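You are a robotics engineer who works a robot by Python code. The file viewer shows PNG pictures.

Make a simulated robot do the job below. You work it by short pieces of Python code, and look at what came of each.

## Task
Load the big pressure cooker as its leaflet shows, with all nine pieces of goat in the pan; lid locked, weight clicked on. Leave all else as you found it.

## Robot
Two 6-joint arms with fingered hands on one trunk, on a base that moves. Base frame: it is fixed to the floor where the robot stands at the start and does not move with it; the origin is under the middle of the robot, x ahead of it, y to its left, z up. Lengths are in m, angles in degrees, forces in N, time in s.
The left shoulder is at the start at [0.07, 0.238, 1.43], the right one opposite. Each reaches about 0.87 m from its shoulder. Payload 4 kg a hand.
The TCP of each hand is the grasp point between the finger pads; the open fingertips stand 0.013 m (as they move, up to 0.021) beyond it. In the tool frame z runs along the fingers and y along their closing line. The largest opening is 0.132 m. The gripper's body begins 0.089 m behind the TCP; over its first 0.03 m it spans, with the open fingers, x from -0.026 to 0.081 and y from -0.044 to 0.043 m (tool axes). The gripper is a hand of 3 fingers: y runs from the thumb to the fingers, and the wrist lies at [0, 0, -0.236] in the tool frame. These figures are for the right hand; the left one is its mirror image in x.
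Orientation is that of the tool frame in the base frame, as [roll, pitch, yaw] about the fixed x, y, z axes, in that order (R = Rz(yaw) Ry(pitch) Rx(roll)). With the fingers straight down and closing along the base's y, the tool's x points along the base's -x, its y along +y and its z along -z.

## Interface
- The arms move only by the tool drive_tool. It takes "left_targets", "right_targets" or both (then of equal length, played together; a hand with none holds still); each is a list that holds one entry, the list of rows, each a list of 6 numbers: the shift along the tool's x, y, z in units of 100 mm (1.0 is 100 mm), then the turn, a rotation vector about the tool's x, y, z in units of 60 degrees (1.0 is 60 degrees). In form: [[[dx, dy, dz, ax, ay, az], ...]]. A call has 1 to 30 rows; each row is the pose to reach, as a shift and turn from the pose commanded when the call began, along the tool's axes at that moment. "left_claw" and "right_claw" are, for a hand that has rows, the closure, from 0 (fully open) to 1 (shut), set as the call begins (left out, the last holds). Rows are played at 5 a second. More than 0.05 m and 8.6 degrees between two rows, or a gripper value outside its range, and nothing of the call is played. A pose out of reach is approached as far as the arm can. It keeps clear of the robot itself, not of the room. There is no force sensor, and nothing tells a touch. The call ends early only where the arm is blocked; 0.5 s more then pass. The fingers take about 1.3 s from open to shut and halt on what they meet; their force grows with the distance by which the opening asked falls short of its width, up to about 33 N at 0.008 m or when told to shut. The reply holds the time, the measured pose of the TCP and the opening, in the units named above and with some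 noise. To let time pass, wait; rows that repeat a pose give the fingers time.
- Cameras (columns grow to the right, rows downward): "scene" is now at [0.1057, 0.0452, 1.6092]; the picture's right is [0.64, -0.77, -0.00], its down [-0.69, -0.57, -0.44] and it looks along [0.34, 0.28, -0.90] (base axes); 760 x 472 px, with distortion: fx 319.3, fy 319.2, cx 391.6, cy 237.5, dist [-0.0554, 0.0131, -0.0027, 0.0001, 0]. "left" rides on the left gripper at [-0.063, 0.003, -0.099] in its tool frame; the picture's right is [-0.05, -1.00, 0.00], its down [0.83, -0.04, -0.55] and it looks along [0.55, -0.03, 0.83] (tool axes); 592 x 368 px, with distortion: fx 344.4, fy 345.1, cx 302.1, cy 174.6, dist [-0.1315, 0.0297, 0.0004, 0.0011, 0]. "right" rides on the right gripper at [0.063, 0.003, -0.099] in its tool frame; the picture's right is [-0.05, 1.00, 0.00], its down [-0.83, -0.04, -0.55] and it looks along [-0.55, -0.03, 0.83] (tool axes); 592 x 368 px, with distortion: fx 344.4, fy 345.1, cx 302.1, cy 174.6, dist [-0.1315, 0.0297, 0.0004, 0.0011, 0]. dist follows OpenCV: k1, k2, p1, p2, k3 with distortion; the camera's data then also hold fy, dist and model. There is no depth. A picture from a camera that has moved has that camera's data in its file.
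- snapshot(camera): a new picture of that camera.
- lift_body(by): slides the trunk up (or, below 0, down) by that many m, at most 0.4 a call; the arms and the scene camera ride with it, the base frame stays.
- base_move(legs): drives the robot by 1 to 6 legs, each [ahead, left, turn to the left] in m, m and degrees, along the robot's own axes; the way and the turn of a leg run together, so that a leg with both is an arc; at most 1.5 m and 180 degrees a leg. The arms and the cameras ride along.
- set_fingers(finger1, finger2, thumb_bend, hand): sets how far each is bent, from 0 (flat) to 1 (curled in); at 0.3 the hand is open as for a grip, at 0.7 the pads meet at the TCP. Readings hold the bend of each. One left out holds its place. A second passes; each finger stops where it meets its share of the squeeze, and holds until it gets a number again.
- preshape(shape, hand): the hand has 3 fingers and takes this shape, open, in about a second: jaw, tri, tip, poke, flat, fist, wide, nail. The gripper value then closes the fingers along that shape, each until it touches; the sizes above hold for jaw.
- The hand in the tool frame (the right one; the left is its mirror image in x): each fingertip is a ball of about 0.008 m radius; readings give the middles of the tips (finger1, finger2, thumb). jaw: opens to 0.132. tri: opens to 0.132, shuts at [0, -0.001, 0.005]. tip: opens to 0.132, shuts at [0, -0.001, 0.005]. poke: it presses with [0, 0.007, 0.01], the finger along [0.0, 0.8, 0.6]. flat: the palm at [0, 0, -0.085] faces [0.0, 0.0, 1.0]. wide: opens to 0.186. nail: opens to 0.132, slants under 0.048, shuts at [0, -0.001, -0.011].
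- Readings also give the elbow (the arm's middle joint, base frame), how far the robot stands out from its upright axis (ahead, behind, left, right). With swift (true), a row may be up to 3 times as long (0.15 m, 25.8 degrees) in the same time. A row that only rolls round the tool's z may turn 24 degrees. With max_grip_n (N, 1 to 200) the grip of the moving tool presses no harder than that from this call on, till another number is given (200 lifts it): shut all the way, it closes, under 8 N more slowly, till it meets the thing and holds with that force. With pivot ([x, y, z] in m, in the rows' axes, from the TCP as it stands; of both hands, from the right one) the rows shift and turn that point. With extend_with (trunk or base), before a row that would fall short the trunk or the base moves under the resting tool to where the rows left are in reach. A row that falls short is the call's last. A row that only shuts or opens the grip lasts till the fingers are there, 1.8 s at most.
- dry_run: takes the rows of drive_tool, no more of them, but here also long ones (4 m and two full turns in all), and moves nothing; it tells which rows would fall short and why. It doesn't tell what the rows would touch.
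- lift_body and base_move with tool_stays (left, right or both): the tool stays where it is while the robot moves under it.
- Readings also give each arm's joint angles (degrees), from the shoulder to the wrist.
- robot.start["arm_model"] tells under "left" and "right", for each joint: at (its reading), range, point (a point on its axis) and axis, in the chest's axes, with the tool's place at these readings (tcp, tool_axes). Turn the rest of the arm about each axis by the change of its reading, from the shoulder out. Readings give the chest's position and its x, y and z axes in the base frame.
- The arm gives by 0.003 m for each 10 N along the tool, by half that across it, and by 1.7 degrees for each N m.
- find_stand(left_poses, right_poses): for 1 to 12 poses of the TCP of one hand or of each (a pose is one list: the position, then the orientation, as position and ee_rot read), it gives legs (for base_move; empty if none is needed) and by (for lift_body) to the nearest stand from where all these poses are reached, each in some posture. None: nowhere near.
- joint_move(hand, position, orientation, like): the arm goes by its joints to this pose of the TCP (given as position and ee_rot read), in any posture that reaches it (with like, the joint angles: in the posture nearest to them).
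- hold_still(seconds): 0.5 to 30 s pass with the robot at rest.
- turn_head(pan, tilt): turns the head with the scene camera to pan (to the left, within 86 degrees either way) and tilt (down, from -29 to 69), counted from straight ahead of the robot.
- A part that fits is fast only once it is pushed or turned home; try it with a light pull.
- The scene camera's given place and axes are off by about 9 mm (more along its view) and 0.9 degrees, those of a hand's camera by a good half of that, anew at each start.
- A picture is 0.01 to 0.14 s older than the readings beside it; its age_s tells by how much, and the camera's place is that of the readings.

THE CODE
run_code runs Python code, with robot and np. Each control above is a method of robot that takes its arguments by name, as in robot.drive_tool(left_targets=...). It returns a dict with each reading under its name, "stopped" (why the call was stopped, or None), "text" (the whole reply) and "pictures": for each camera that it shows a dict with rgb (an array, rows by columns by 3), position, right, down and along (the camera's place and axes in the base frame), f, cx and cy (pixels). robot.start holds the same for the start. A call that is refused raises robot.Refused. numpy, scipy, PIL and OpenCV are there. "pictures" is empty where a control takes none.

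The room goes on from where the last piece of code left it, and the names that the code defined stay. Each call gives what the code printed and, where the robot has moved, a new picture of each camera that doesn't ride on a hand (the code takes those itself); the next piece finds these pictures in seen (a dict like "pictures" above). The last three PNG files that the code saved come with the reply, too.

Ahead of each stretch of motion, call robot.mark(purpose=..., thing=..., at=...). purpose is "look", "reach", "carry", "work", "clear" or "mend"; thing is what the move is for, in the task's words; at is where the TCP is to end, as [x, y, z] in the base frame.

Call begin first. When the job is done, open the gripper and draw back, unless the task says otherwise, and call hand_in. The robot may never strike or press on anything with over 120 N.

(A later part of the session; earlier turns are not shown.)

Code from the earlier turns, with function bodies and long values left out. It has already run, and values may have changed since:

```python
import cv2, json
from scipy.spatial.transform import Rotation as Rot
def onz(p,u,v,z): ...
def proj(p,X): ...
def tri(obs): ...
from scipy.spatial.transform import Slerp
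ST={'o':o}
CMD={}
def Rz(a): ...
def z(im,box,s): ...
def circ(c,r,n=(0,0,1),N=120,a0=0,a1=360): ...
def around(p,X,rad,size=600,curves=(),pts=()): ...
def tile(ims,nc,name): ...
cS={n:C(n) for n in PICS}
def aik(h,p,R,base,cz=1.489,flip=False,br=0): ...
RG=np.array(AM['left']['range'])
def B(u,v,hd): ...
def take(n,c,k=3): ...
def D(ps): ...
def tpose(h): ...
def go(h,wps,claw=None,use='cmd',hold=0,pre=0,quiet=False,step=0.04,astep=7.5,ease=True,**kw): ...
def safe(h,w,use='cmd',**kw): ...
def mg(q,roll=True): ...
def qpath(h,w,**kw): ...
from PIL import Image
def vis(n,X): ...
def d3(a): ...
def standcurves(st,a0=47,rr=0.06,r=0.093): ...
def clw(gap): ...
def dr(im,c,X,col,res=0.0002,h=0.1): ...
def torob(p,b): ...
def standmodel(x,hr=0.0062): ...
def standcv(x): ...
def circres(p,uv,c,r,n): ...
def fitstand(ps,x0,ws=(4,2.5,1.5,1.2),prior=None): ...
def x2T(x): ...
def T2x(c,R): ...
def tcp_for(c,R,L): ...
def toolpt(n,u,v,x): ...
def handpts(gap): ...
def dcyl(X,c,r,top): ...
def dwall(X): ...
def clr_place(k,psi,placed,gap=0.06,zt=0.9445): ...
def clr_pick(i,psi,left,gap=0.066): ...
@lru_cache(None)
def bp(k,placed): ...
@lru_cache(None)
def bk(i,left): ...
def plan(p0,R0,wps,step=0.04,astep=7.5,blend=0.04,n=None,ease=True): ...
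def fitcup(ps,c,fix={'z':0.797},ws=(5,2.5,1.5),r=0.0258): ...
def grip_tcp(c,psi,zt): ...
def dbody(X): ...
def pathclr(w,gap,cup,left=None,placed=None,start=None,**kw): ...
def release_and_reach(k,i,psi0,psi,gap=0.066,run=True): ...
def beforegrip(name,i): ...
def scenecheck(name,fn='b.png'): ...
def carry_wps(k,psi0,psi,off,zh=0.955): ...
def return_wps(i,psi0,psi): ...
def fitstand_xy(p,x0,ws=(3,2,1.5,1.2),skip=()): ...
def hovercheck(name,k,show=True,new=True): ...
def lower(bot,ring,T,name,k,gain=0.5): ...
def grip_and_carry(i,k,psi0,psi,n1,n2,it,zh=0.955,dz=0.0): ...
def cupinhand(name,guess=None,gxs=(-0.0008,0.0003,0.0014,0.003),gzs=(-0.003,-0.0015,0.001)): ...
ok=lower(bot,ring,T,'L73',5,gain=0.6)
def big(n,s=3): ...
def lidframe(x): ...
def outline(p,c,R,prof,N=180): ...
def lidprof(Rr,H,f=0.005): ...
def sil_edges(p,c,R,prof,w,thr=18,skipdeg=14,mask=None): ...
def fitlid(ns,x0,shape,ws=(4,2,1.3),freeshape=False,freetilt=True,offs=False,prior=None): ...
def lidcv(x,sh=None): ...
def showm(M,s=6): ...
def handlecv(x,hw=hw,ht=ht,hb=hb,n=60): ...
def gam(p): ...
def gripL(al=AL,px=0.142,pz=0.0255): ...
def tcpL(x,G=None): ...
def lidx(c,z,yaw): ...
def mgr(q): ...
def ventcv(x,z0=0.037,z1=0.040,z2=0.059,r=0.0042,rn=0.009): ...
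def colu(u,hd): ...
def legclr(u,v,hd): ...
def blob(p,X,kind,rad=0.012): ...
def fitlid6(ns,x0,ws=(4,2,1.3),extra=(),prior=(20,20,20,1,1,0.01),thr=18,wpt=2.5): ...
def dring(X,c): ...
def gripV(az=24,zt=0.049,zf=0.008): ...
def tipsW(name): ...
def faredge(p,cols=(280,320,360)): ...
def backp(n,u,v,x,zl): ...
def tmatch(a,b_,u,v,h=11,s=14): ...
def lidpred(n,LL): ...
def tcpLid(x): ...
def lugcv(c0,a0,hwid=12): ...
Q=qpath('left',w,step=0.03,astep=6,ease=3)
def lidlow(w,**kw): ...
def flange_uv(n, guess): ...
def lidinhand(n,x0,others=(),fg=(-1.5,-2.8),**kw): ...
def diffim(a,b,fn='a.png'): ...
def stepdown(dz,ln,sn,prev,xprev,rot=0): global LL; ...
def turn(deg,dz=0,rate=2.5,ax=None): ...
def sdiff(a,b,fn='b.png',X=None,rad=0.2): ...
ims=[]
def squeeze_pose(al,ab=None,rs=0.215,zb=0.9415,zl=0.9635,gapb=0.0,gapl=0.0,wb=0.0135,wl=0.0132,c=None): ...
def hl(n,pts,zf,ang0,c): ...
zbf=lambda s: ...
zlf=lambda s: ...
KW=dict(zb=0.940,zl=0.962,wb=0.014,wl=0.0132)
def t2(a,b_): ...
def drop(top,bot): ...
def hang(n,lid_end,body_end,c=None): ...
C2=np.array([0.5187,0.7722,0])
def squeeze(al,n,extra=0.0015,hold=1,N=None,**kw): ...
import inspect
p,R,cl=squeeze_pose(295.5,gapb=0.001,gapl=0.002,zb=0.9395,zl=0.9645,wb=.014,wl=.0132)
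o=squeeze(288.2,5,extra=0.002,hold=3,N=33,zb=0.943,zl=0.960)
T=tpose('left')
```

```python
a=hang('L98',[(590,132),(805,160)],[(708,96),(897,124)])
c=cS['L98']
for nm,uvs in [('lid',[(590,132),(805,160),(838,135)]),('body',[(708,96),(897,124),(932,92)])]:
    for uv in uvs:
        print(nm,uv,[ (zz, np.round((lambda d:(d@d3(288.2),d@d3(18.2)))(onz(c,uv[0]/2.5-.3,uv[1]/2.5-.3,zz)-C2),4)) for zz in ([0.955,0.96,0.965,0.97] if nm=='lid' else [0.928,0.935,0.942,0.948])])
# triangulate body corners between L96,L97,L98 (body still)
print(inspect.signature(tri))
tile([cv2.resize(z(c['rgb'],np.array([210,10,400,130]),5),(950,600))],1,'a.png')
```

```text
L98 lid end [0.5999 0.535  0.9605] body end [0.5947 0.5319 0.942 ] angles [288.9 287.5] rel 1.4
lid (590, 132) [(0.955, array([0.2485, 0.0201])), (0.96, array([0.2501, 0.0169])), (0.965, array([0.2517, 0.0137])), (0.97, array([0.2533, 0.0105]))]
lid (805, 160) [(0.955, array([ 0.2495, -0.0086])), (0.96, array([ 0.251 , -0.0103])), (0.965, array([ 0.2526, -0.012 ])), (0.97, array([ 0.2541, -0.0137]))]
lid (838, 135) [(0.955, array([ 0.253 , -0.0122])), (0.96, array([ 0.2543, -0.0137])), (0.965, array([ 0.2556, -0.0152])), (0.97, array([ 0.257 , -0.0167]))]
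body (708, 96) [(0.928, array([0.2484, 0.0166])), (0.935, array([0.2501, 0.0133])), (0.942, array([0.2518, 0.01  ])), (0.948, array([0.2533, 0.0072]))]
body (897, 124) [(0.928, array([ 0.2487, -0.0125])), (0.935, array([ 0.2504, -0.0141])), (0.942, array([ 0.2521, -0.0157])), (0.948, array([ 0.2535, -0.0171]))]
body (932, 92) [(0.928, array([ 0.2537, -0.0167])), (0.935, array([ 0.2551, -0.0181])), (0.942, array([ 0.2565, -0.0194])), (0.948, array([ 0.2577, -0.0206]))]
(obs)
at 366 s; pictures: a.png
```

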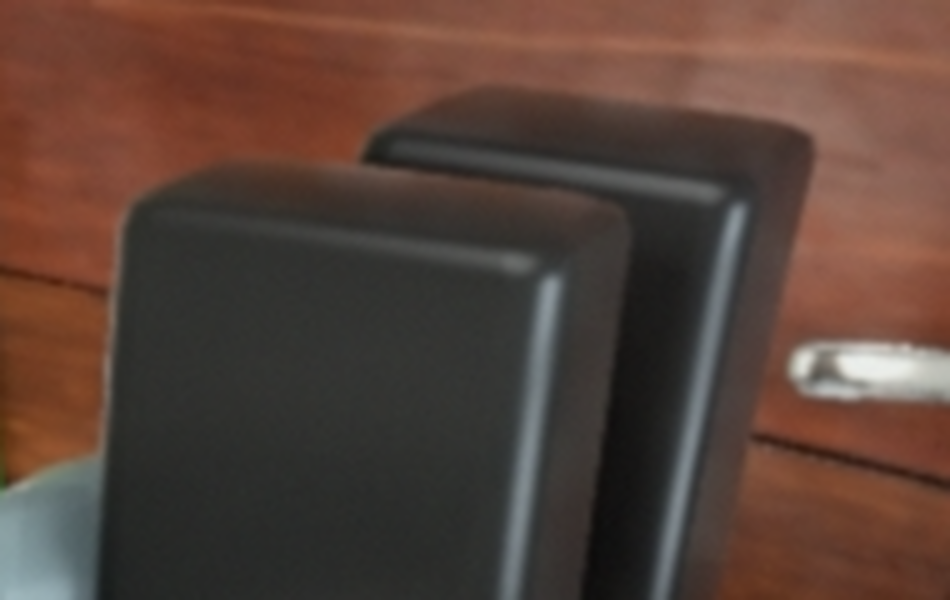

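```python
robot.mark(purpose='work',thing='lid',at=[0.583,0.567,0.956])
p0,R0=CMD['left']
cl=float(np.interp(0.0214-0.004,[0.0085,0.0705],[1,0.333]))
o=go('left',[(p0-0.002*d3(18.2),R0)],claw=cl,hold=3,max_grip_n=33)
T=tpose('left'); print(o['left_fingertips'])
for t in o['left_fingertips']:
    w=T[0]+T[1]@np.array(t); d=w-C2; print(w.round(4),'r',np.hypot(*d[:2]).round(4),'ang',(np.degrees(np.arctan2(d[1],d[0]))%360).round(1))
take('L99','left',1)
Image.fromarray(cv2.resize(cS['L99']['rgb'],None,fx=2.5,fy=2.5,interpolation=cv2.INTER_CUBIC)).save('b.png')
```

```text
left t 366.5 at [0.5836 0.5669 0.9565] err mm [1.9 0.3 0.4] rot err [-0.16  0.68  0.1 ] gap 0.0349 q [-35.6, 48.4, 0.0, 115.3, 17.8, -61.4, 65.0] chest 1.4802
[[-0.012, 0.0219, 0.0042], [0.0125, 0.0227, 0.0042], [-0.0003, -0.0231, 0.0017]]
[0.6081 0.5624 0.9611] r 0.228 ang 293.1
[0.6011 0.5859 0.9614] r 0.2037 ang 293.9
[0.5641 0.5602 0.946 ] r 0.2168 ang 282.1
at 367 s; pictures: scene, b.png
```

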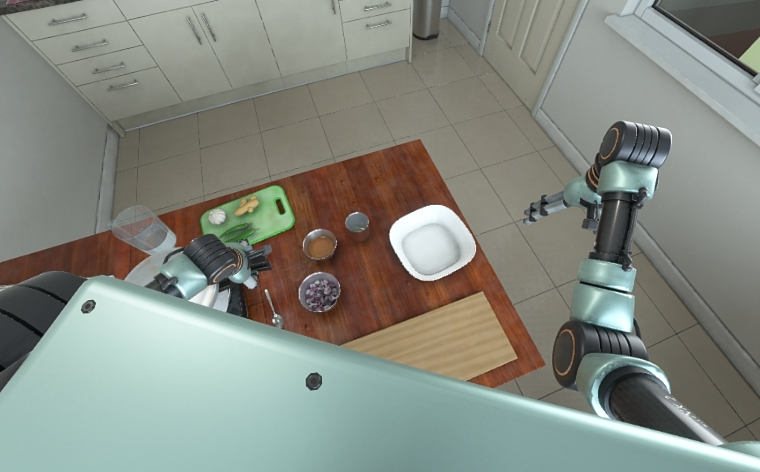

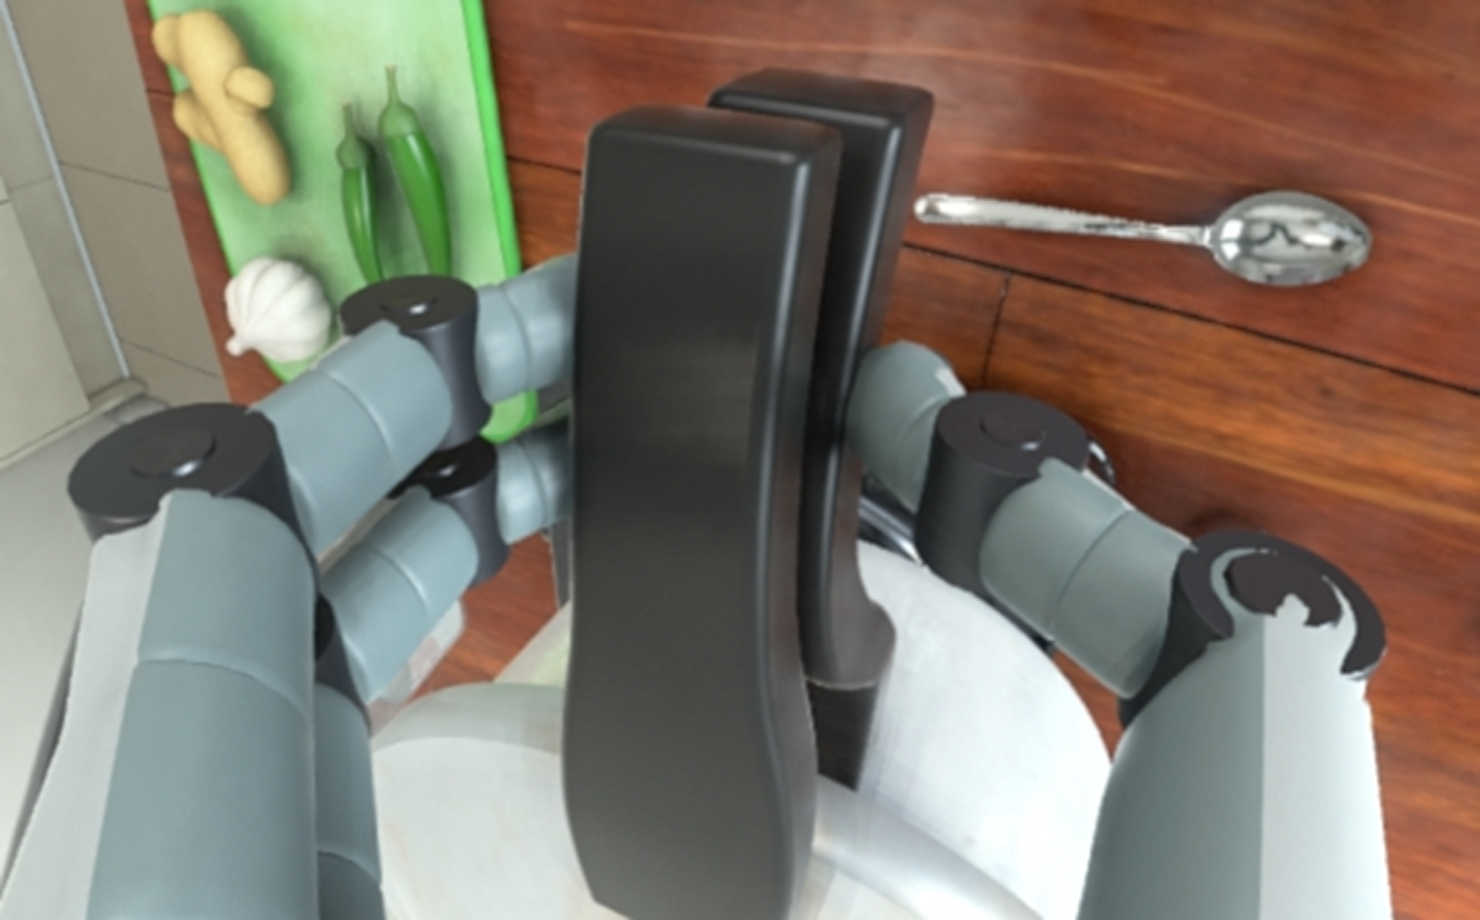

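```python
import time
time.sleep(2)
take('L100','left',3)
o=robot.snapshot(camera='left'); print(o['time_s'],o['left_finger_gap'],o['left_fingertips'],o['left_bend'])
ims=[cv2.resize(z(cS[n]['rgb'],np.array([180,10,400,150]),4),(880,560)) for n in ['L96','L97','L98','L100']]
tile([gam(i,0.7) if True else i for i in ims],2,'a.png')
```

```text
Traceback (most recent call last):
  File "code162", line 4, in <module>
    o=robot.snapshot(camera='left'); print(o['time_s'],o['left_finger_gap'],o['left_fingertips'],o['left_bend'])
                                           ~^^^^^^^^^^
KeyError: 'time_s'
at 369 s; pictures: none, as the robot has not moved
```

```python
print(o.keys()); print(o['text'][:600])
ims=[cv2.resize(z(cS[n]['rgb'],np.array([180,10,400,150]),4),(880,560)) for n in ['L96','L97','L98','L100']]
tile([np.clip(255*(i/255.)**0.6,0,255).astype(np.uint8) for i in ims],2,'a.png')
```

```text
dict_keys(['stopped', 'text', 'taken', 'pictures'])
taken
at 369 s; pictures: a.png
```

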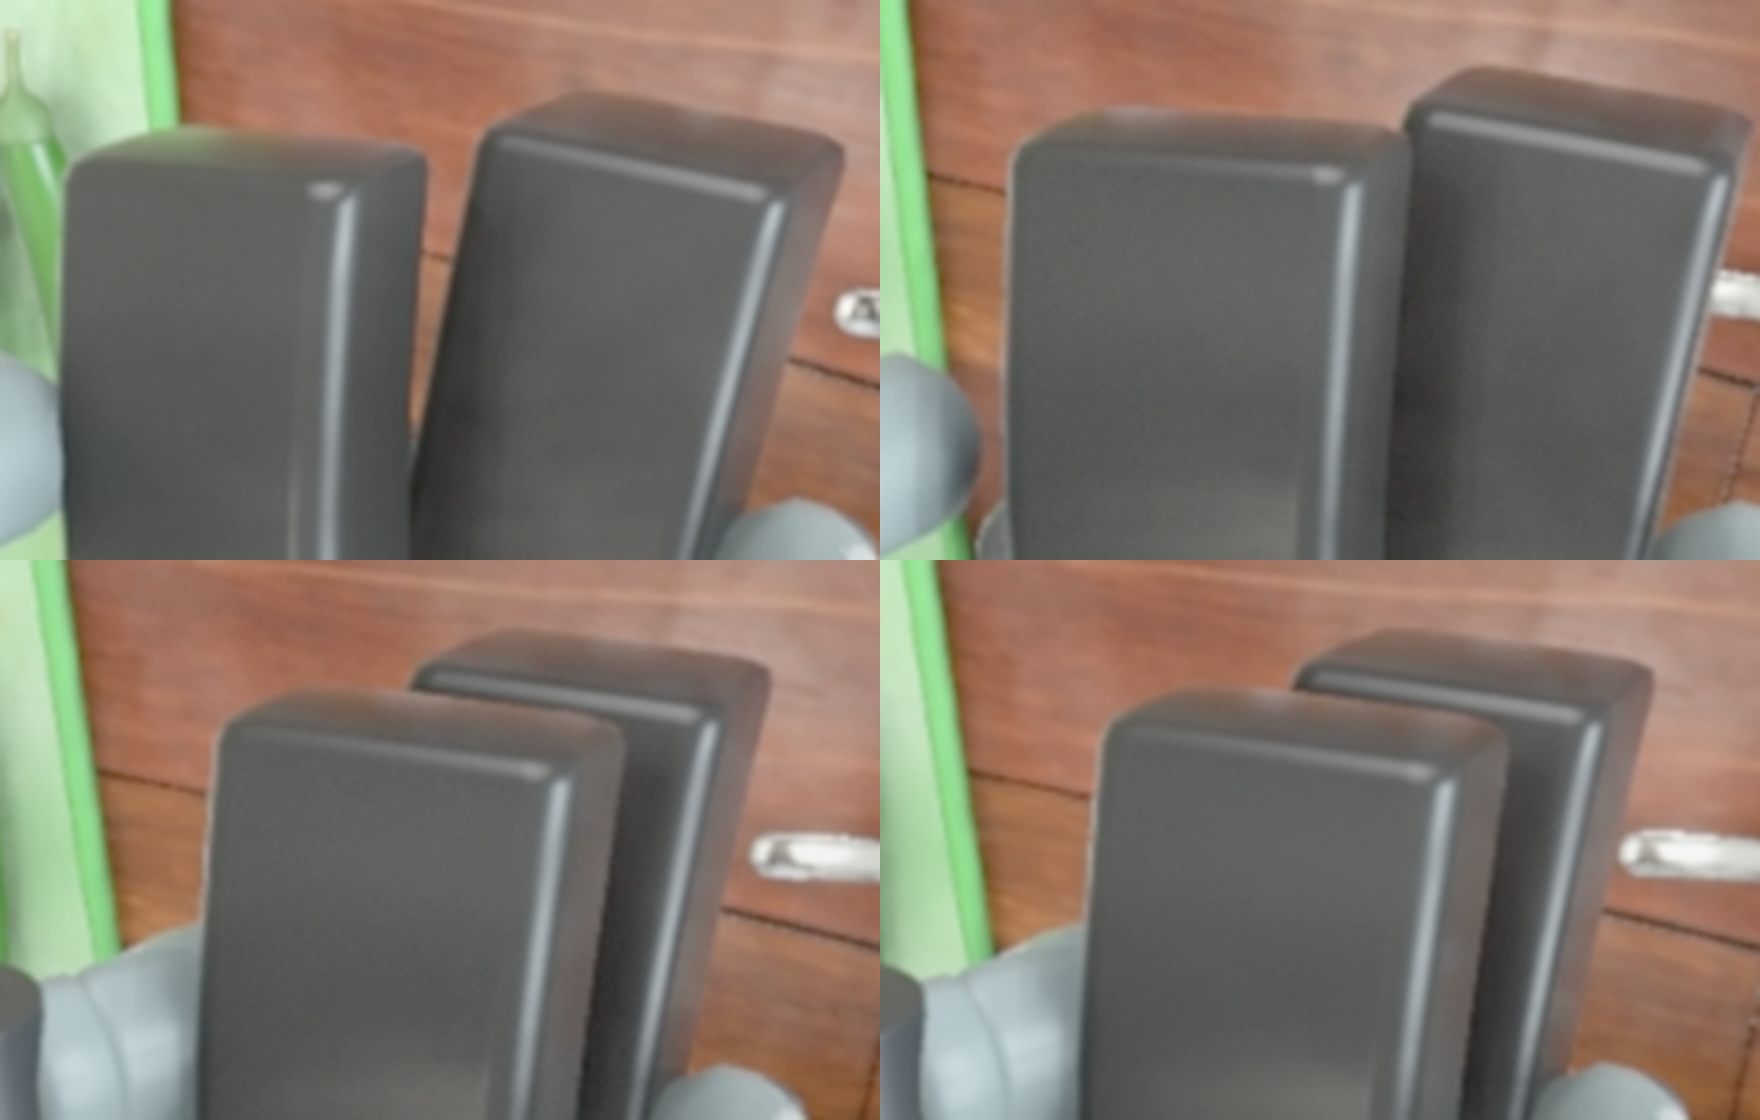

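```python
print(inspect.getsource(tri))
cv=lambda u,v:(180+(u+.5)/4-.5,10+(v+.5)/4-.5)
P96=dict(ln=(347,187),lf=(70,168),lb=(424,158),bn=(778,196),bf=(486,135),bb=(842,150))
P97=dict(ln=(474,178),lf=(135,152),lb=(528,143),bn=(841,170),bf=(528,110),bb=(867,121))
P98=dict(ln=(558,213),lf=(222,168),lb=(622,177),bn=(712,155),bf=(413,117),bb=(768,114))
Z={}
for k in P96:
    r=tri([(cS['L96'],cv(*P96[k])),(cS['L97'],cv(*P97[k]))])
    X=r[0] if isinstance(r,tuple) else r
    Z[k]=X[2]; Y=onz(cS['L98'],*cv(*P98[k]),X[2]); d=Y-C2
    print(k,r,'-> L98 r,lat',round(d@d3(288.2),4),round(d@d3(18.2),4))
```

```text
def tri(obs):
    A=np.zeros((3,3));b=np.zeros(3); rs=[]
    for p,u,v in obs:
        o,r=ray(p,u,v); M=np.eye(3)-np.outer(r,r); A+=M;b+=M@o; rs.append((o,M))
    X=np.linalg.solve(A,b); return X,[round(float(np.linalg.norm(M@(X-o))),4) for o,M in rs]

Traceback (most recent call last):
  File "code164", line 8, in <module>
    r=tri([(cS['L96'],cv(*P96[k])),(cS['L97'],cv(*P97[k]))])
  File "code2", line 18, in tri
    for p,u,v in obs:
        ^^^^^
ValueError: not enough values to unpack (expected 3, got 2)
at 369 s; pictures: none, as the robot has not moved
```

```python
for k in P96:
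    X,res=tri([(cS['L96'],*cv(*P96[k])),(cS['L97'],*cv(*P97[k]))])
    Z[k]=X[2]; Y=onz(cS['L98'],*cv(*P98[k]),X[2]); d=Y-C2
    print(k,X.round(4),res,'-> L98 r,lat',round(d@d3(288.2),4),round(d@d3(18.2),4))
for n in ['L96','L97','L98']: 
    d=cS[n]['position']-C2; print(n,round(d@d3(288.2),4),round(d@d3(18.2),4),d[2].round(4))
```

```text
ln [0.6083 0.5362 0.9642] [0.0009, 0.0009] -> L98 r,lat 0.2524 -0.011
lf [0.6329 0.5483 0.9624] [0.0007, 0.0007] -> L98 r,lat 0.2511 0.0155
lb [0.6076 0.5355 0.9549] [0.0008, 0.0008] -> L98 r,lat 0.2529 -0.0122
bn [0.5864 0.5316 0.9325] [0.0004, 0.0004] -> L98 r,lat 0.25 -0.0132
bf [0.6131 0.5414 0.9305] [0.0004, 0.0004] -> L98 r,lat 0.2487 0.0154
bb [0.5862 0.531  0.9135] [0.0003, 0.0003] -> L98 r,lat 0.2501 -0.0137
L96 0.2817 -0.039 1.0455
L97 0.2778 -0.0165 1.0532
L98 0.2778 -0.0399 1.0481
at 369 s; pictures: none, as the robot has not moved
```

```python
W0=np.array([0.428,0.656,0.778])
names=[]
for n,c in cS.items():
    try:
        d=np.dot(W0-c['position'],c['along'])
        if d<0.05: continue
        uv=proj(c,W0)[0]; H,W=c['rgb'].shape[:2]
        r=np.linalg.norm(W0-c['position'])
        if 15<uv[0]<W-15 and 15<uv[1]<H-15 and d/r>0.55 and n[0]=='L': names.append((round(r,3),n))
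    except Exception as e: pass
names.sort(); print(names)
sel=[n for r,n in names[:12]]
ims=[]
for n in sel:
    im=around(cS[n],W0,0.04,400); cv2.putText(im,n,(5,20),0,0.7,(255,255,0),2); ims.append(im)
tile(ims,4,'a.png')
```

```text
[(np.float64(0.23), 'L58'), (np.float64(0.23), 'L59'), (np.float64(0.254), 'L54'), (np.float64(0.276), 'L62'), (np.float64(0.276), 'L63'), (np.float64(0.285), 'L53'), (np.float64(0.344), 'L95'), (np.float64(0.344), 'L96'), (np.float64(0.344), 'L98'), (np.float64(0.344), 'L99'), (np.float64(0.345), 'L100'), (np.float64(0.345), 'L22'), (np.float64(0.347), 'L23'), (np.float64(0.354), 'L97'), (np.float64(0.359), 'L93'), (np.float64(0.359), 'L94'), (np.float64(0.365), 'L92'), (np.float64(0.406), 'L91')]
at 369 s; pictures: a.png
```

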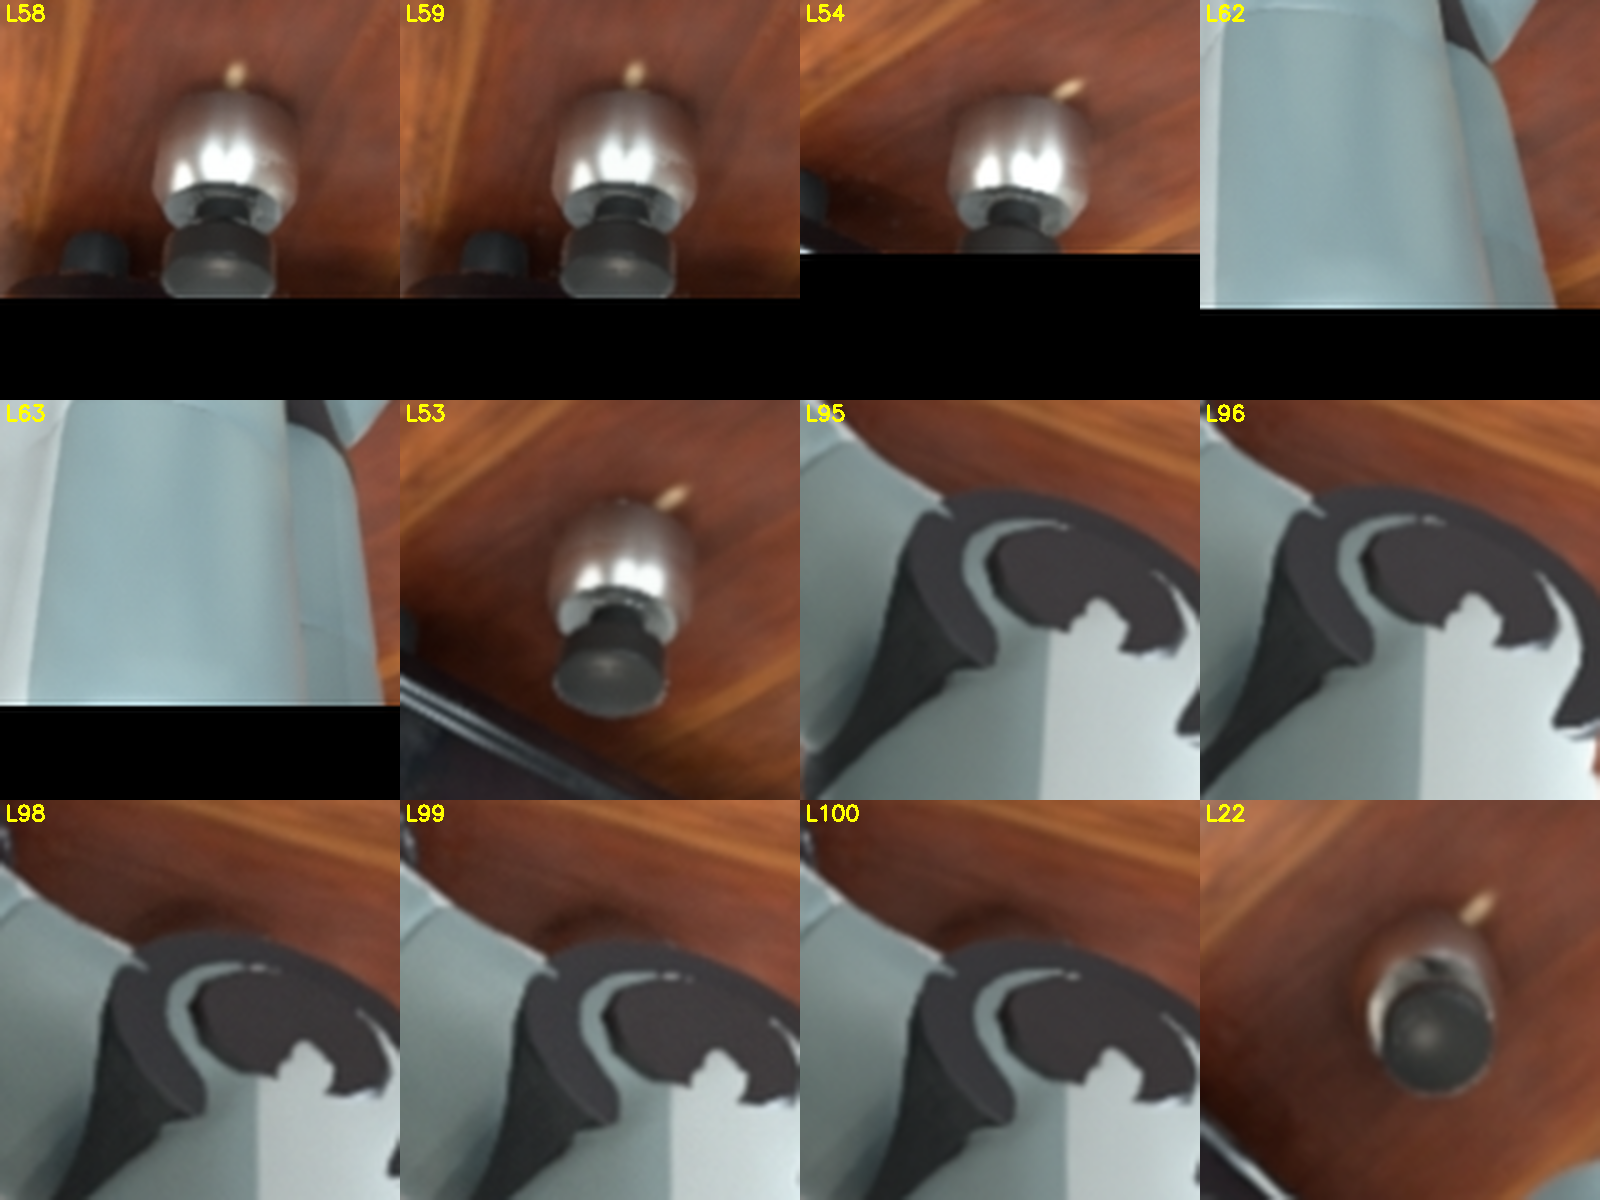

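```python
def pick(n,X,rad,size,u,v):
    p=cS[n]; uv=proj(p,X)[0]; d=np.dot(np.array(X)-p['position'],p['along']); h=int(np.ceil(p['f']*rad/d))
    x0=int(round(uv[0]))-h; y0=int(round(uv[1]))-h; s=size/(2*h)
    return (p,x0+(u+.5)/s-.5,y0+(v+.5)/s-.5)
top=[pick('L58',W0,.04,400,218,273),pick('L53',W0,.04,400,210,283),pick('L22',W0,.04,400,237,244)]
print('knob top',tri(top))
crumb=[pick('L58',W0,.04,400,236,73),pick('L54',W0,.04,400,268,89),pick('L53',W0,.04,400,273,96),pick('L22',W0,.04,400,277,108)]
print('crumb',tri(crumb))
```

```text
knob top (array([0.4244, 0.6593, 0.7952]), [0.0011, 0.0017, 0.0011])
crumb (array([0.4085, 0.6509, 0.76  ]), [0.0008, 0.0013, 0.001, 0.0013])
at 369 s; pictures: none, as the robot has not moved
```

```python
PROF=[(0.0,0.0135),(0.018,0.0135),(0.0235,0.0103),(0.029,0.0095),(0.0355,0.0095)]
def wcv(b,ax=(0,0,1),prof=None,N=40):
    ax=np.array(ax,float); ax/=np.linalg.norm(ax)
    return [circ(np.array(b)+h*ax,r,ax,N) for h,r in (prof or PROF)]
ims=[]
for n,tp in zip(['L58','L53','L22'],top):
    X=onz(*tp,0.7955); print(n,X.round(4))
    im=around(cS[n],W0,0.035,600,curves=wcv([X[0],X[1],0.76])); ims.append(im)
for n in ['L58','L53','L22']: ims.append(around(gam(cS[n]),W0,0.035,600))
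tile(ims,3,'a.png')
```

```text
L58 [0.4217 0.6579 0.7955]
L53 [0.4263 0.6598 0.7955]
L22 [0.4235 0.6597 0.7955]
at 369 s; pictures: a.png
```

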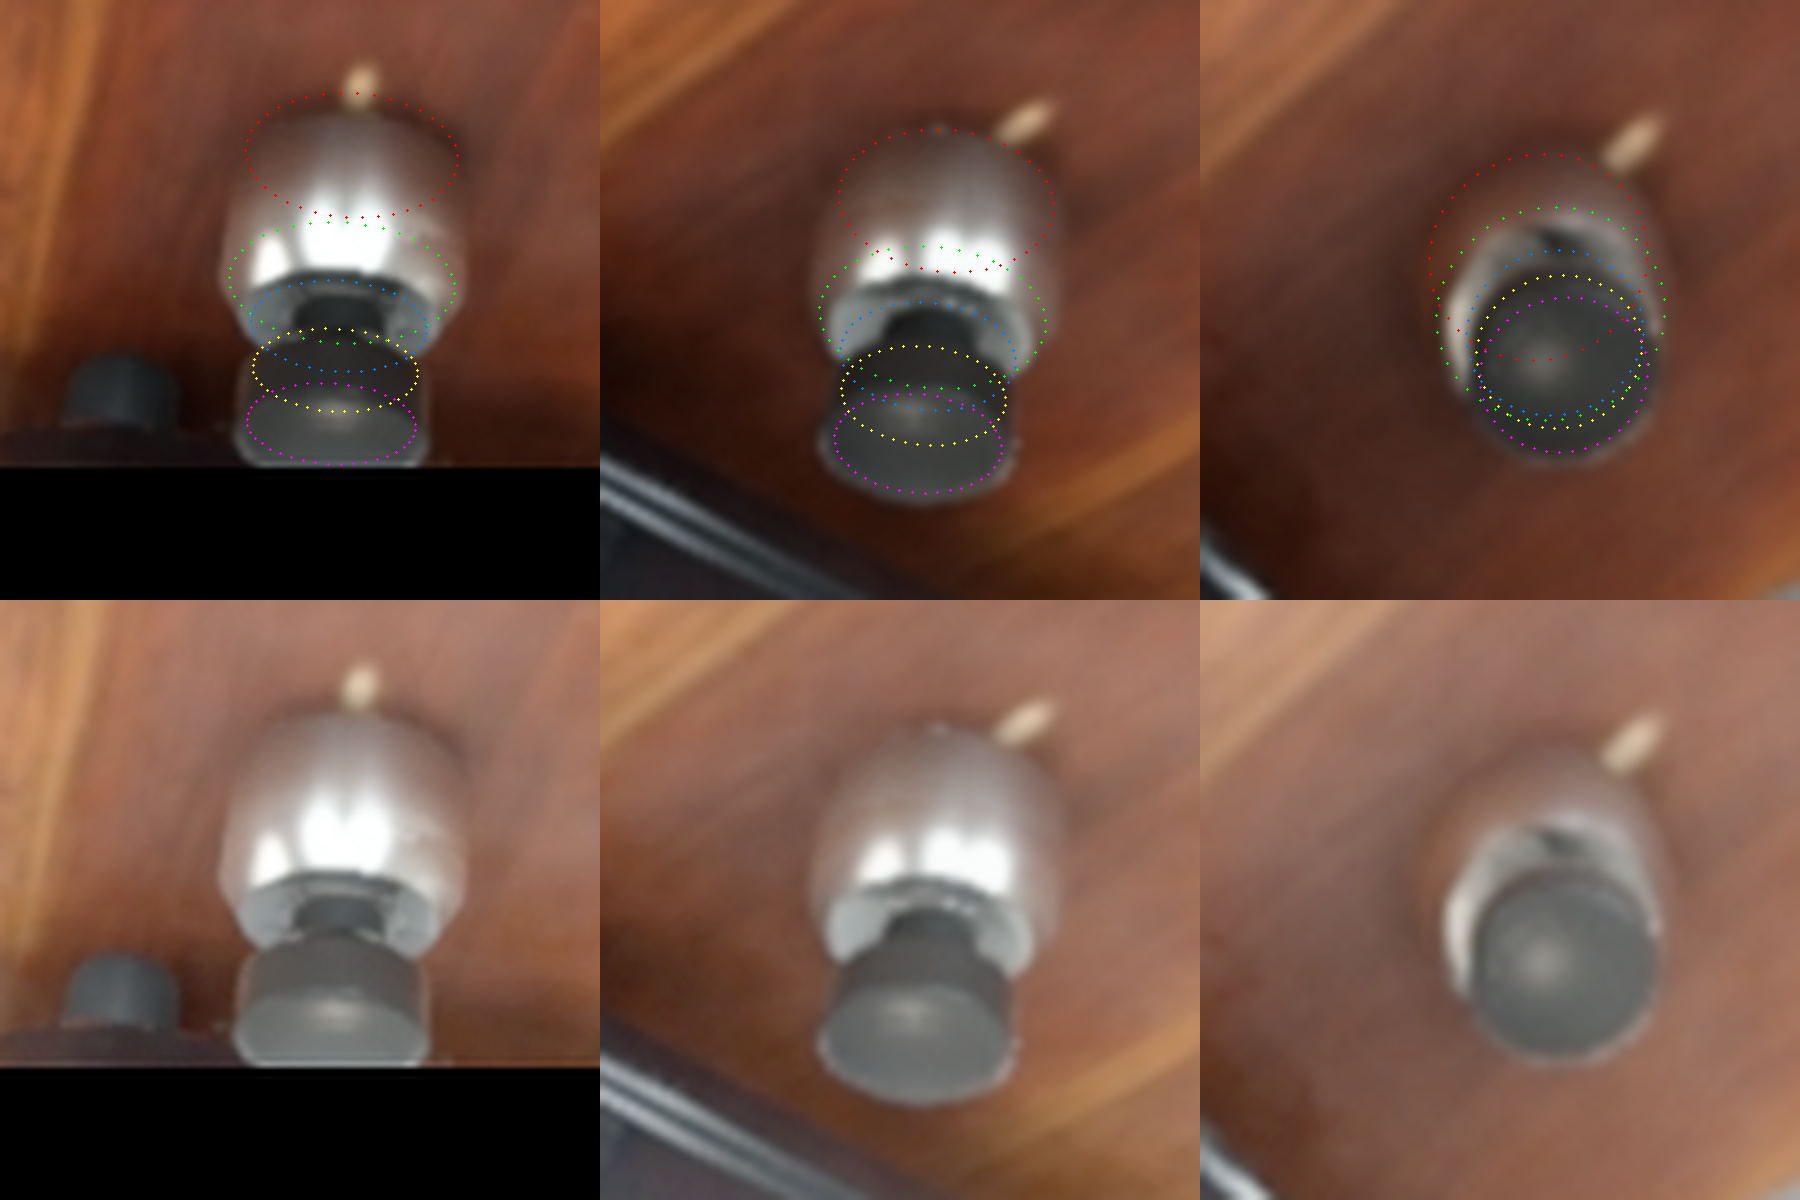

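```python
PROF=[(0.0,0.014),(0.017,0.0145),(0.022,0.0118),(0.028,0.011),(0.0345,0.011)]
ims=[cv2.resize(gam(cS[n])['rgb'],None,fx=1.6,fy=1.6,interpolation=cv2.INTER_CUBIC) for n in ['L53','L22','L91','L58']]
tile(ims,2,'a.png')
print([n for n in cS if n[0]=='S'][-25:])
print(RG)
```

```text
['S39', 'S40', 'S41', 'S42', 'S43', 'S44', 'S45', 'S46', 'S47', 'S48', 'S49', 'S50', 'S51', 'S52', 'S53', 'S54', 'S55', 'S56', 'S57', 'S58', 'S59', 'S60', 'S61', 'S62', 'S63']
[[ -66.  170.]
 [ -23.  147.]
 [   0.    0.]
 [   2.  144.]
 [-164.  164.]
 [-115.  115.]
 [-172.  172.]]
at 369 s; pictures: a.png
```

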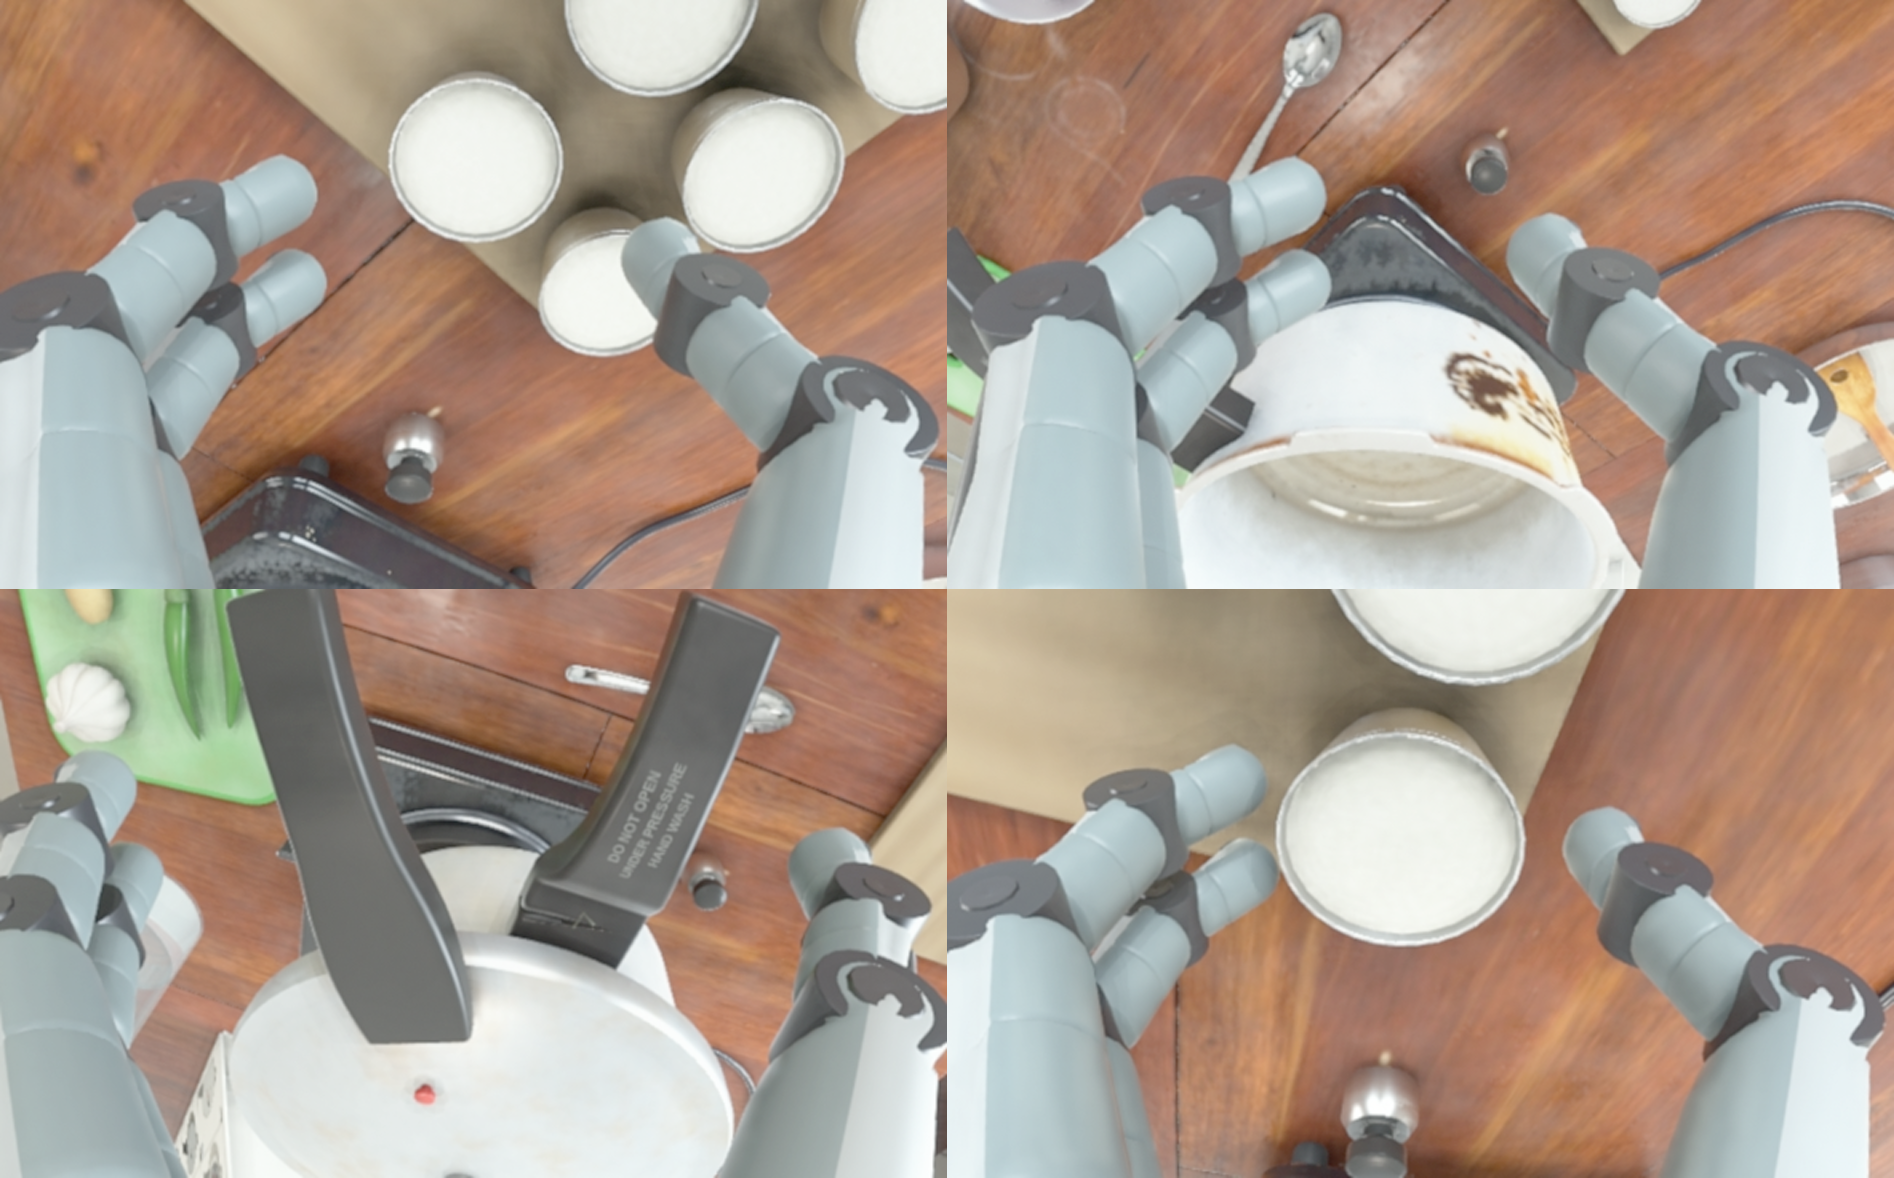

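```python
for n,off,uvs in [('L22',(947,0),[(1410,196),(1490,287),(1572,372),(1385,185),(1330,228)]),('L53',(0,0),[(335,480),(430,530),(520,580),(285,472)])]:
    for u,v in uvs:
        print(n,[onz(cS[n],(u-off[0]+.5)/1.6-.5,(v-off[1]+.5)/1.6-.5,zz).round(3) for zz in (0.772,0.79,0.81)])
print(tri([(cS['L22'],(1385-947)/1.6,190/1.6),(cS['L53'],285/1.6,483/1.6)]))
def Rt(ps,tilt):
    # fingers down, hand top leaning toward azimuth ps (camera side) by tilt
    return Rot.from_rotvec(np.radians(tilt)*d3(ps+90)).as_matrix()@D(ps)
print(Rt(0,15).round(2))
Wb=np.array([0.424,0.659,0.76]); C0=np.array([0.55,0.772,0])
Lb=tuple(ST['o']['robot x, y, heading']); Bb=B(0.145,0.225,-22); print(Lb,Bb)
for nm,b in [('L',Lb),('B',Bb)]:
    print(nm)
    for lab,p,R in [('push0',[0.30,0.765,0.958],D(270)),('push1',[0.345,0.765,0.958],D(270))]+[('pick%d'%ps,Wb+[0,0,0.016],Rt(ps,15)) for ps in (190,205,220)]+[('put%d'%ps,C0+[0,0,1.005],Rt(ps,15)) for ps in (190,205,220)]:
        q=aik('left',np.array(p),R,b,1.48); print('  ',lab,None if q is None else q.round(0),round(mg(q),1))
```

```text
L22 [array([0.476, 0.659, 0.772]), array([0.472, 0.652, 0.79 ]), array([0.467, 0.644, 0.81 ])]
L22 [array([0.459, 0.748, 0.772]), array([0.455, 0.736, 0.79 ]), array([0.451, 0.722, 0.81 ])]
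L22 [array([0.433, 0.856, 0.772]), array([0.431, 0.838, 0.79 ]), array([0.428, 0.818, 0.81 ])]
L22 [array([0.487, 0.645, 0.772]), array([0.482, 0.638, 0.79 ]), array([0.476, 0.631, 0.81 ])]
L22 [array([0.535, 0.655, 0.772]), array([0.528, 0.648, 0.79 ]), array([0.519, 0.64 , 0.81 ])]
L53 [array([0.479, 0.664, 0.772]), array([0.46 , 0.645, 0.79 ]), array([0.439, 0.624, 0.81 ])]
L53 [array([0.457, 0.729, 0.772]), array([0.441, 0.703, 0.79 ]), array([0.422, 0.675, 0.81 ])]
L53 [array([0.435, 0.809, 0.772]), array([0.421, 0.776, 0.79 ]), array([0.405, 0.739, 0.81 ])]
L53 [array([0.499, 0.646, 0.772]), array([0.479, 0.629, 0.79 ]), array([0.456, 0.61 , 0.81 ])]
(array([0.4849, 0.6398, 0.789 ]), [0.0024, 0.0024])
[[-0.97  0.   -0.26]
 [-0.    1.    0.  ]
 [ 0.26  0.   -0.97]]
(0.1238, 0.242, -18.3) (np.float64(0.07422814478638547), np.float64(0.2571773367184041), -5.300000000000001)
L
   push0 None -99
   push1 None -99
   pick190 [-41.  33.   0.  80.  28. -27. -61.] 25.0
   pick205 [-40.  32.   0.  81.  19. -32. -40.] 25.9
   pick220 [-39.  31.   0.  82.  14. -37. -22.] 27.3
   put190 None -99
   put205 None -99
   put220 None -99
B
   push0 None -99
   push1 None -99
   pick190 [-19.  24.   0.  75.  24. -43. -80.] 36.9
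   pick205 [-18.  23.   0.  76.  17. -46. -60.] 37.5
   pick220 [-17.  21.   0.  76.  10. -49. -43.] 37.5
   put190 [-13.  60.   0.  90.  55. -63. -73.] 23.9
   put205 [-11.  58.   0.  92.  49. -67. -56.] 26.5
   put220 [ -8.  54.   0.  92.  42. -73. -41.] 29.9
at 369 s; pictures: none, as the robot has not moved
```

```python
res=[]
tasks=lambda psp,psw,tl:[([0.30,0.765,0.958],D(psp)),([0.345,0.765,0.958],D(psp)),([0.30,0.765,1.02],D(psp)),(Wb+[0,0,0.016],Rt(psw,tl)),(Wb+[-0.04,-0.02,0.27],Rt(psw,tl)),(C0+[0,0,1.05],Rt(psw,tl)),(C0+[0,0,0.995],Rt(psw,tl)),([0.585,0.567,1.02],D(288))]
for u in (0.10,0.145,0.18):
  for v in (0.2,0.225,0.26,0.3):
    for hd in (-22,-15,-8,0,8):
        b=B(u,v,hd)
        m=[mg(aik('left',np.array(p),R,b,1.48)) for p,R in tasks(270,200,15)]
        res.append((round(min(m),1),u,v,hd,np.round(m).tolist()))
for r in sorted(res,reverse=True)[:25]: print(r)
print([r for r in res if r[1]==0.145 and r[2]==0.225])
```

```text
(np.float64(13.2), 0.1, 0.225, -8, [33.0, 29.0, 17.0, 26.0, 22.0, 27.0, 31.0, 13.0])
(np.float64(10.7), 0.1, 0.2, -8, [30.0, 32.0, 11.0, 25.0, 24.0, 29.0, 30.0, 16.0])
(np.float64(5.3), 0.1, 0.26, -8, [32.0, 26.0, 26.0, 27.0, 18.0, 25.0, 33.0, 5.0])
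(np.float64(2.1), 0.145, 0.26, -8, [32.0, 30.0, 5.0, 29.0, 15.0, 23.0, 31.0, 2.0])
(np.float64(0.6), 0.1, 0.2, 0, [26.0, 23.0, 20.0, 19.0, 19.0, 29.0, 22.0, 1.0])
(np.float64(-1.7), 0.145, 0.2, 0, [31.0, 25.0, 29.0, 28.0, 20.0, 25.0, 33.0, -2.0])
(np.float64(-3.2), 0.1, 0.3, -8, [26.0, 22.0, 22.0, 20.0, 16.0, 24.0, 33.0, -3.0])
(np.float64(-3.9), 0.18, 0.2, 0, [34.0, 28.0, 15.0, 31.0, 16.0, 23.0, 31.0, -4.0])
(np.float64(-4.2), 0.1, 0.3, -15, [30.0, 32.0, -4.0, 31.0, 18.0, 25.0, 33.0, 13.0])
(np.float64(-4.5), 0.1, 0.225, 0, [24.0, 21.0, 17.0, 20.0, 17.0, 29.0, 24.0, -4.0])
(np.float64(-7.7), 0.145, 0.225, 0, [28.0, 23.0, 25.0, 24.0, 17.0, 24.0, 33.0, -8.0])
(np.float64(-7.8), 0.145, 0.3, -8, [31.0, 24.0, 23.0, 19.0, 16.0, 20.0, 29.0, -8.0])
(np.float64(-10.6), 0.18, 0.225, 0, [33.0, 25.0, 23.0, 25.0, 15.0, 21.0, 30.0, -11.0])
(np.float64(-11.3), 0.1, 0.26, 0, [21.0, 19.0, 13.0, 16.0, 14.0, 27.0, 26.0, -11.0])
(np.float64(-12.2), 0.18, 0.3, -8, [27.0, 28.0, 10.0, 18.0, 10.0, 19.0, 28.0, -12.0])
(np.float64(-14.5), 0.1, 0.2, 8, [20.0, 20.0, 11.0, 10.0, 15.0, 20.0, 11.0, -15.0])
(np.float64(-15.6), 0.145, 0.26, 0, [24.0, 20.0, 18.0, 16.0, 14.0, 22.0, 31.0, -16.0])
(np.float64(-18.2), 0.145, 0.2, 8, [21.0, 19.0, 13.0, 16.0, 16.0, 27.0, 26.0, -18.0])
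(np.float64(-18.5), 0.1, 0.3, 0, [17.0, 17.0, 8.0, 7.0, -8.0, 24.0, 23.0, -18.0])
(np.float64(-18.8), 0.1, 0.225, 8, [18.0, 19.0, 9.0, 10.0, 4.0, 20.0, 13.0, -19.0])
(np.float64(-19.7), 0.18, 0.26, 0, [27.0, 21.0, 24.0, 16.0, 14.0, 20.0, 29.0, -20.0])
(np.float64(-21.3), 0.18, 0.2, 8, [23.0, 19.0, 16.0, 17.0, 16.0, 23.0, 30.0, -21.0])
(np.float64(-23.3), 0.145, 0.225, 8, [19.0, 18.0, 10.0, 11.0, 5.0, 23.0, 22.0, -23.0])
(np.float64(-24.0), 0.145, 0.3, 0, [19.0, 17.0, 11.0, 6.0, -13.0, 21.0, 25.0, -24.0])
(np.float64(-27.2), 0.18, 0.225, 8, [21.0, 18.0, 13.0, 12.0, 7.0, 22.0, 24.0, -27.0])
[(-99, 0.145, 0.225, -22, [-99.0, -99.0, -99.0, 37.0, -99.0, 14.0, 28.0, 9.0]), (-99, 0.145, 0.225, -15, [-99.0, 15.0, -99.0, 35.0, 12.0, 33.0, 38.0, 8.0]), (-99, 0.145, 0.225, -8, [24.0, 35.0, -99.0, 33.0, 16.0, 25.0, 33.0, 10.0]), (np.float64(-7.7), 0.145, 0.225, 0, [28.0, 23.0, 25.0, 24.0, 17.0, 24.0, 33.0, -8.0]), (np.float64(-23.3), 0.145, 0.225, 8, [19.0, 18.0, 10.0, 11.0, 5.0, 23.0, 22.0, -23.0])]
at 369 s; pictures: none, as the robot has not moved
```

```python
P=B(0.11,0.225,-8); print(P)
p0,R0=CMD['left']
w=[(p0+[0,0,0.002],R0),(np.array([0.585,0.568,1.005]),Rt(280,0)@Rot.from_rotvec([np.radians(0),0,0]).as_matrix()),(np.array([0.578,0.572,1.04]),Rt(210,12))]
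w=w[1:]
Q=qpath('left',w); print(Q.round(0))
ok=safe('left',w); print(ok)
# where the hand lands after the base move
def carry(p,a,b):
    r=Rz(-a[2])@(np.array(p)-[a[0],a[1],0]); return Rz(b[2])@r+[b[0],b[1],0]
print(carry(w[-1][0],Lb,P))
for pp,RR in plan(p0,R0,w)[:6]:
    print([ (lambda d:(round(d@d3(18),3),round(d[2],3)))(pp+RR@np.array(t)-C2) for t in ([0,0.042,0.005],[0,-0.042,0.004])])
```

```text
(np.float64(0.04070435746679946), np.float64(0.24711971852366416), 8.7)
NONE at [12, 13, 14]
Traceback (most recent call last):
  File "code172", line 5, in <module>
    Q=qpath('left',w); print(Q.round(0))
                             ^^^^^^^
AttributeError: 'NoneType' object has no attribute 'round'
at 369 s; pictures: none, as the robot has not moved
```

```python
def carry(p,a,b):
    r=Rz(-a[2])@(np.array(p)-[a[0],a[1],0]); return Rz(b[2])@r+[b[0],b[1],0]
Rm=Rot.from_matrix(D(284))
w=[(np.array([0.586,0.566,1.005]),Slerp([0,1],Rot.from_matrix([R0,D(284)]))(0.8).as_matrix()),(np.array([0.592,0.552,1.035]),D(215))]
Q=qpath('left',w); print(Q.round(0))
ok=safe('left',w); print(ok)
print(carry(w[-1][0],Lb,P), aik('left',carry(w[-1][0],Lb,P),D(242),P,1.48))
for pp,RR in plan(p0,R0,w)[:8]:
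    print([ (lambda d:(round(d@d3(18),3),round(d[2],3)))(pp+RR@np.array(t)-C2) for t in ([0,0.042,0.005],[0,-0.042,0.004])])
```

```text
n 14 qmin [-34.  50.   0. 113.  22. -81. -16.] qmax [-20.  65.   0. 115.  58. -63.  63.] jump 12.4
[[-34.  50.   0. 115.  22. -63.  63.]
 [-32.  57.   0. 115.  34. -66.  61.]
 [-29.  62.   0. 114.  46. -70.  57.]
 [-27.  64.   0. 113.  52. -72.  51.]
 [-26.  65.   0. 113.  54. -72.  44.]
 [-26.  65.   0. 113.  55. -73.  37.]
 [-25.  65.   0. 113.  56. -73.  30.]
 [-25.  65.   0. 113.  57. -74.  22.]
 [-24.  65.   0. 113.  57. -75.  15.]
 [-23.  65.   0. 113.  58. -76.   7.]
 [-22.  65.   0. 113.  58. -78.   0.]
 [-21.  64.   0. 113.  58. -79.  -7.]
 [-20.  64.   0. 113.  58. -81. -14.]
 [-20.  64.   0. 113.  58. -81. -16.]]
rows 14 worst 0.0001 margin 28.4 maxjump 12.6 q_end [-22.  66.   0. 113.  60. -79. -15.]
True
[0.3171 0.7359 1.035 ] [-20.1307  63.6443   0.     112.7114  58.4312 -81.1094 -16.1955]
[(np.float64(0.038), np.float64(0.973)), (np.float64(-0.041), np.float64(0.944))]
[(np.float64(0.04), np.float64(0.984)), (np.float64(-0.041), np.float64(0.964))]
[(np.float64(0.042), np.float64(0.997)), (np.float64(-0.041), np.float64(0.986))]
[(np.float64(0.042), np.float64(1.005)), (np.float64(-0.041), np.float64(0.999))]
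[(np.float64(0.041), np.float64(1.008)), (np.float64(-0.04), np.float64(1.003))]
[(np.float64(0.04), np.float64(1.01)), (np.float64(-0.038), np.float64(1.006))]
[(np.float64(0.038), np.float64(1.013)), (np.float64(-0.036), np.float64(1.01))]
[(np.float64(0.035), np.float64(1.016)), (np.float64(-0.033), np.float64(1.013))]
at 371 s; pictures: scene
```

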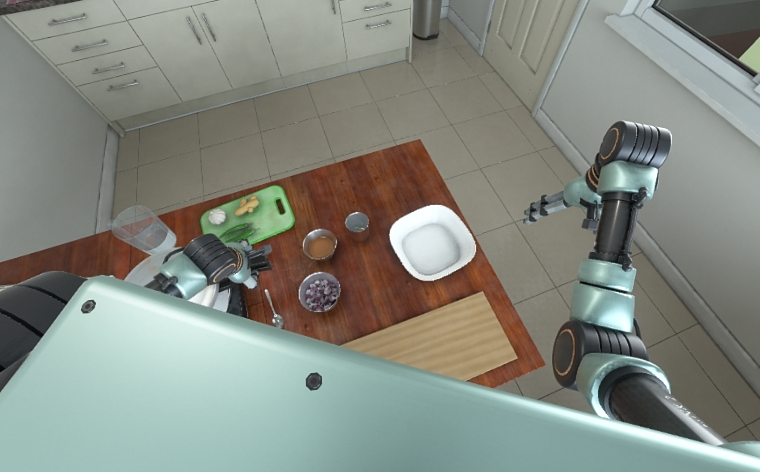

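```python
robot.mark(purpose='clear',thing='lid',at=[0.590,0.560,1.015])
o=go('left',[(np.array([0.590,0.562,1.015]),D(281))],claw=clw(0.072),pre=2,step=0.03)
take('L101','left',3)
Image.fromarray(cv2.resize(gam(cS['L101'])['rgb'],None,fx=2.5,fy=2.5,interpolation=cv2.INTER_CUBIC)).save('b.png')
d=cS['L101']['position']-C2; print(round(d@d3(288),4),round(d@d3(18),4),d[2].round(4))
```

```text
left t 373.5 at [0.591  0.5624 1.0159] err mm [1.  0.4 0.9] rot err [-0.   -0.09 -0.02] gap 0.0702 q [-23.8, 64.3, 0.0, 111.3, 57.8, -76.4, 49.3] chest 1.4802
0.285 -0.0045 1.1161
at 373 s; pictures: scene, b.png
```

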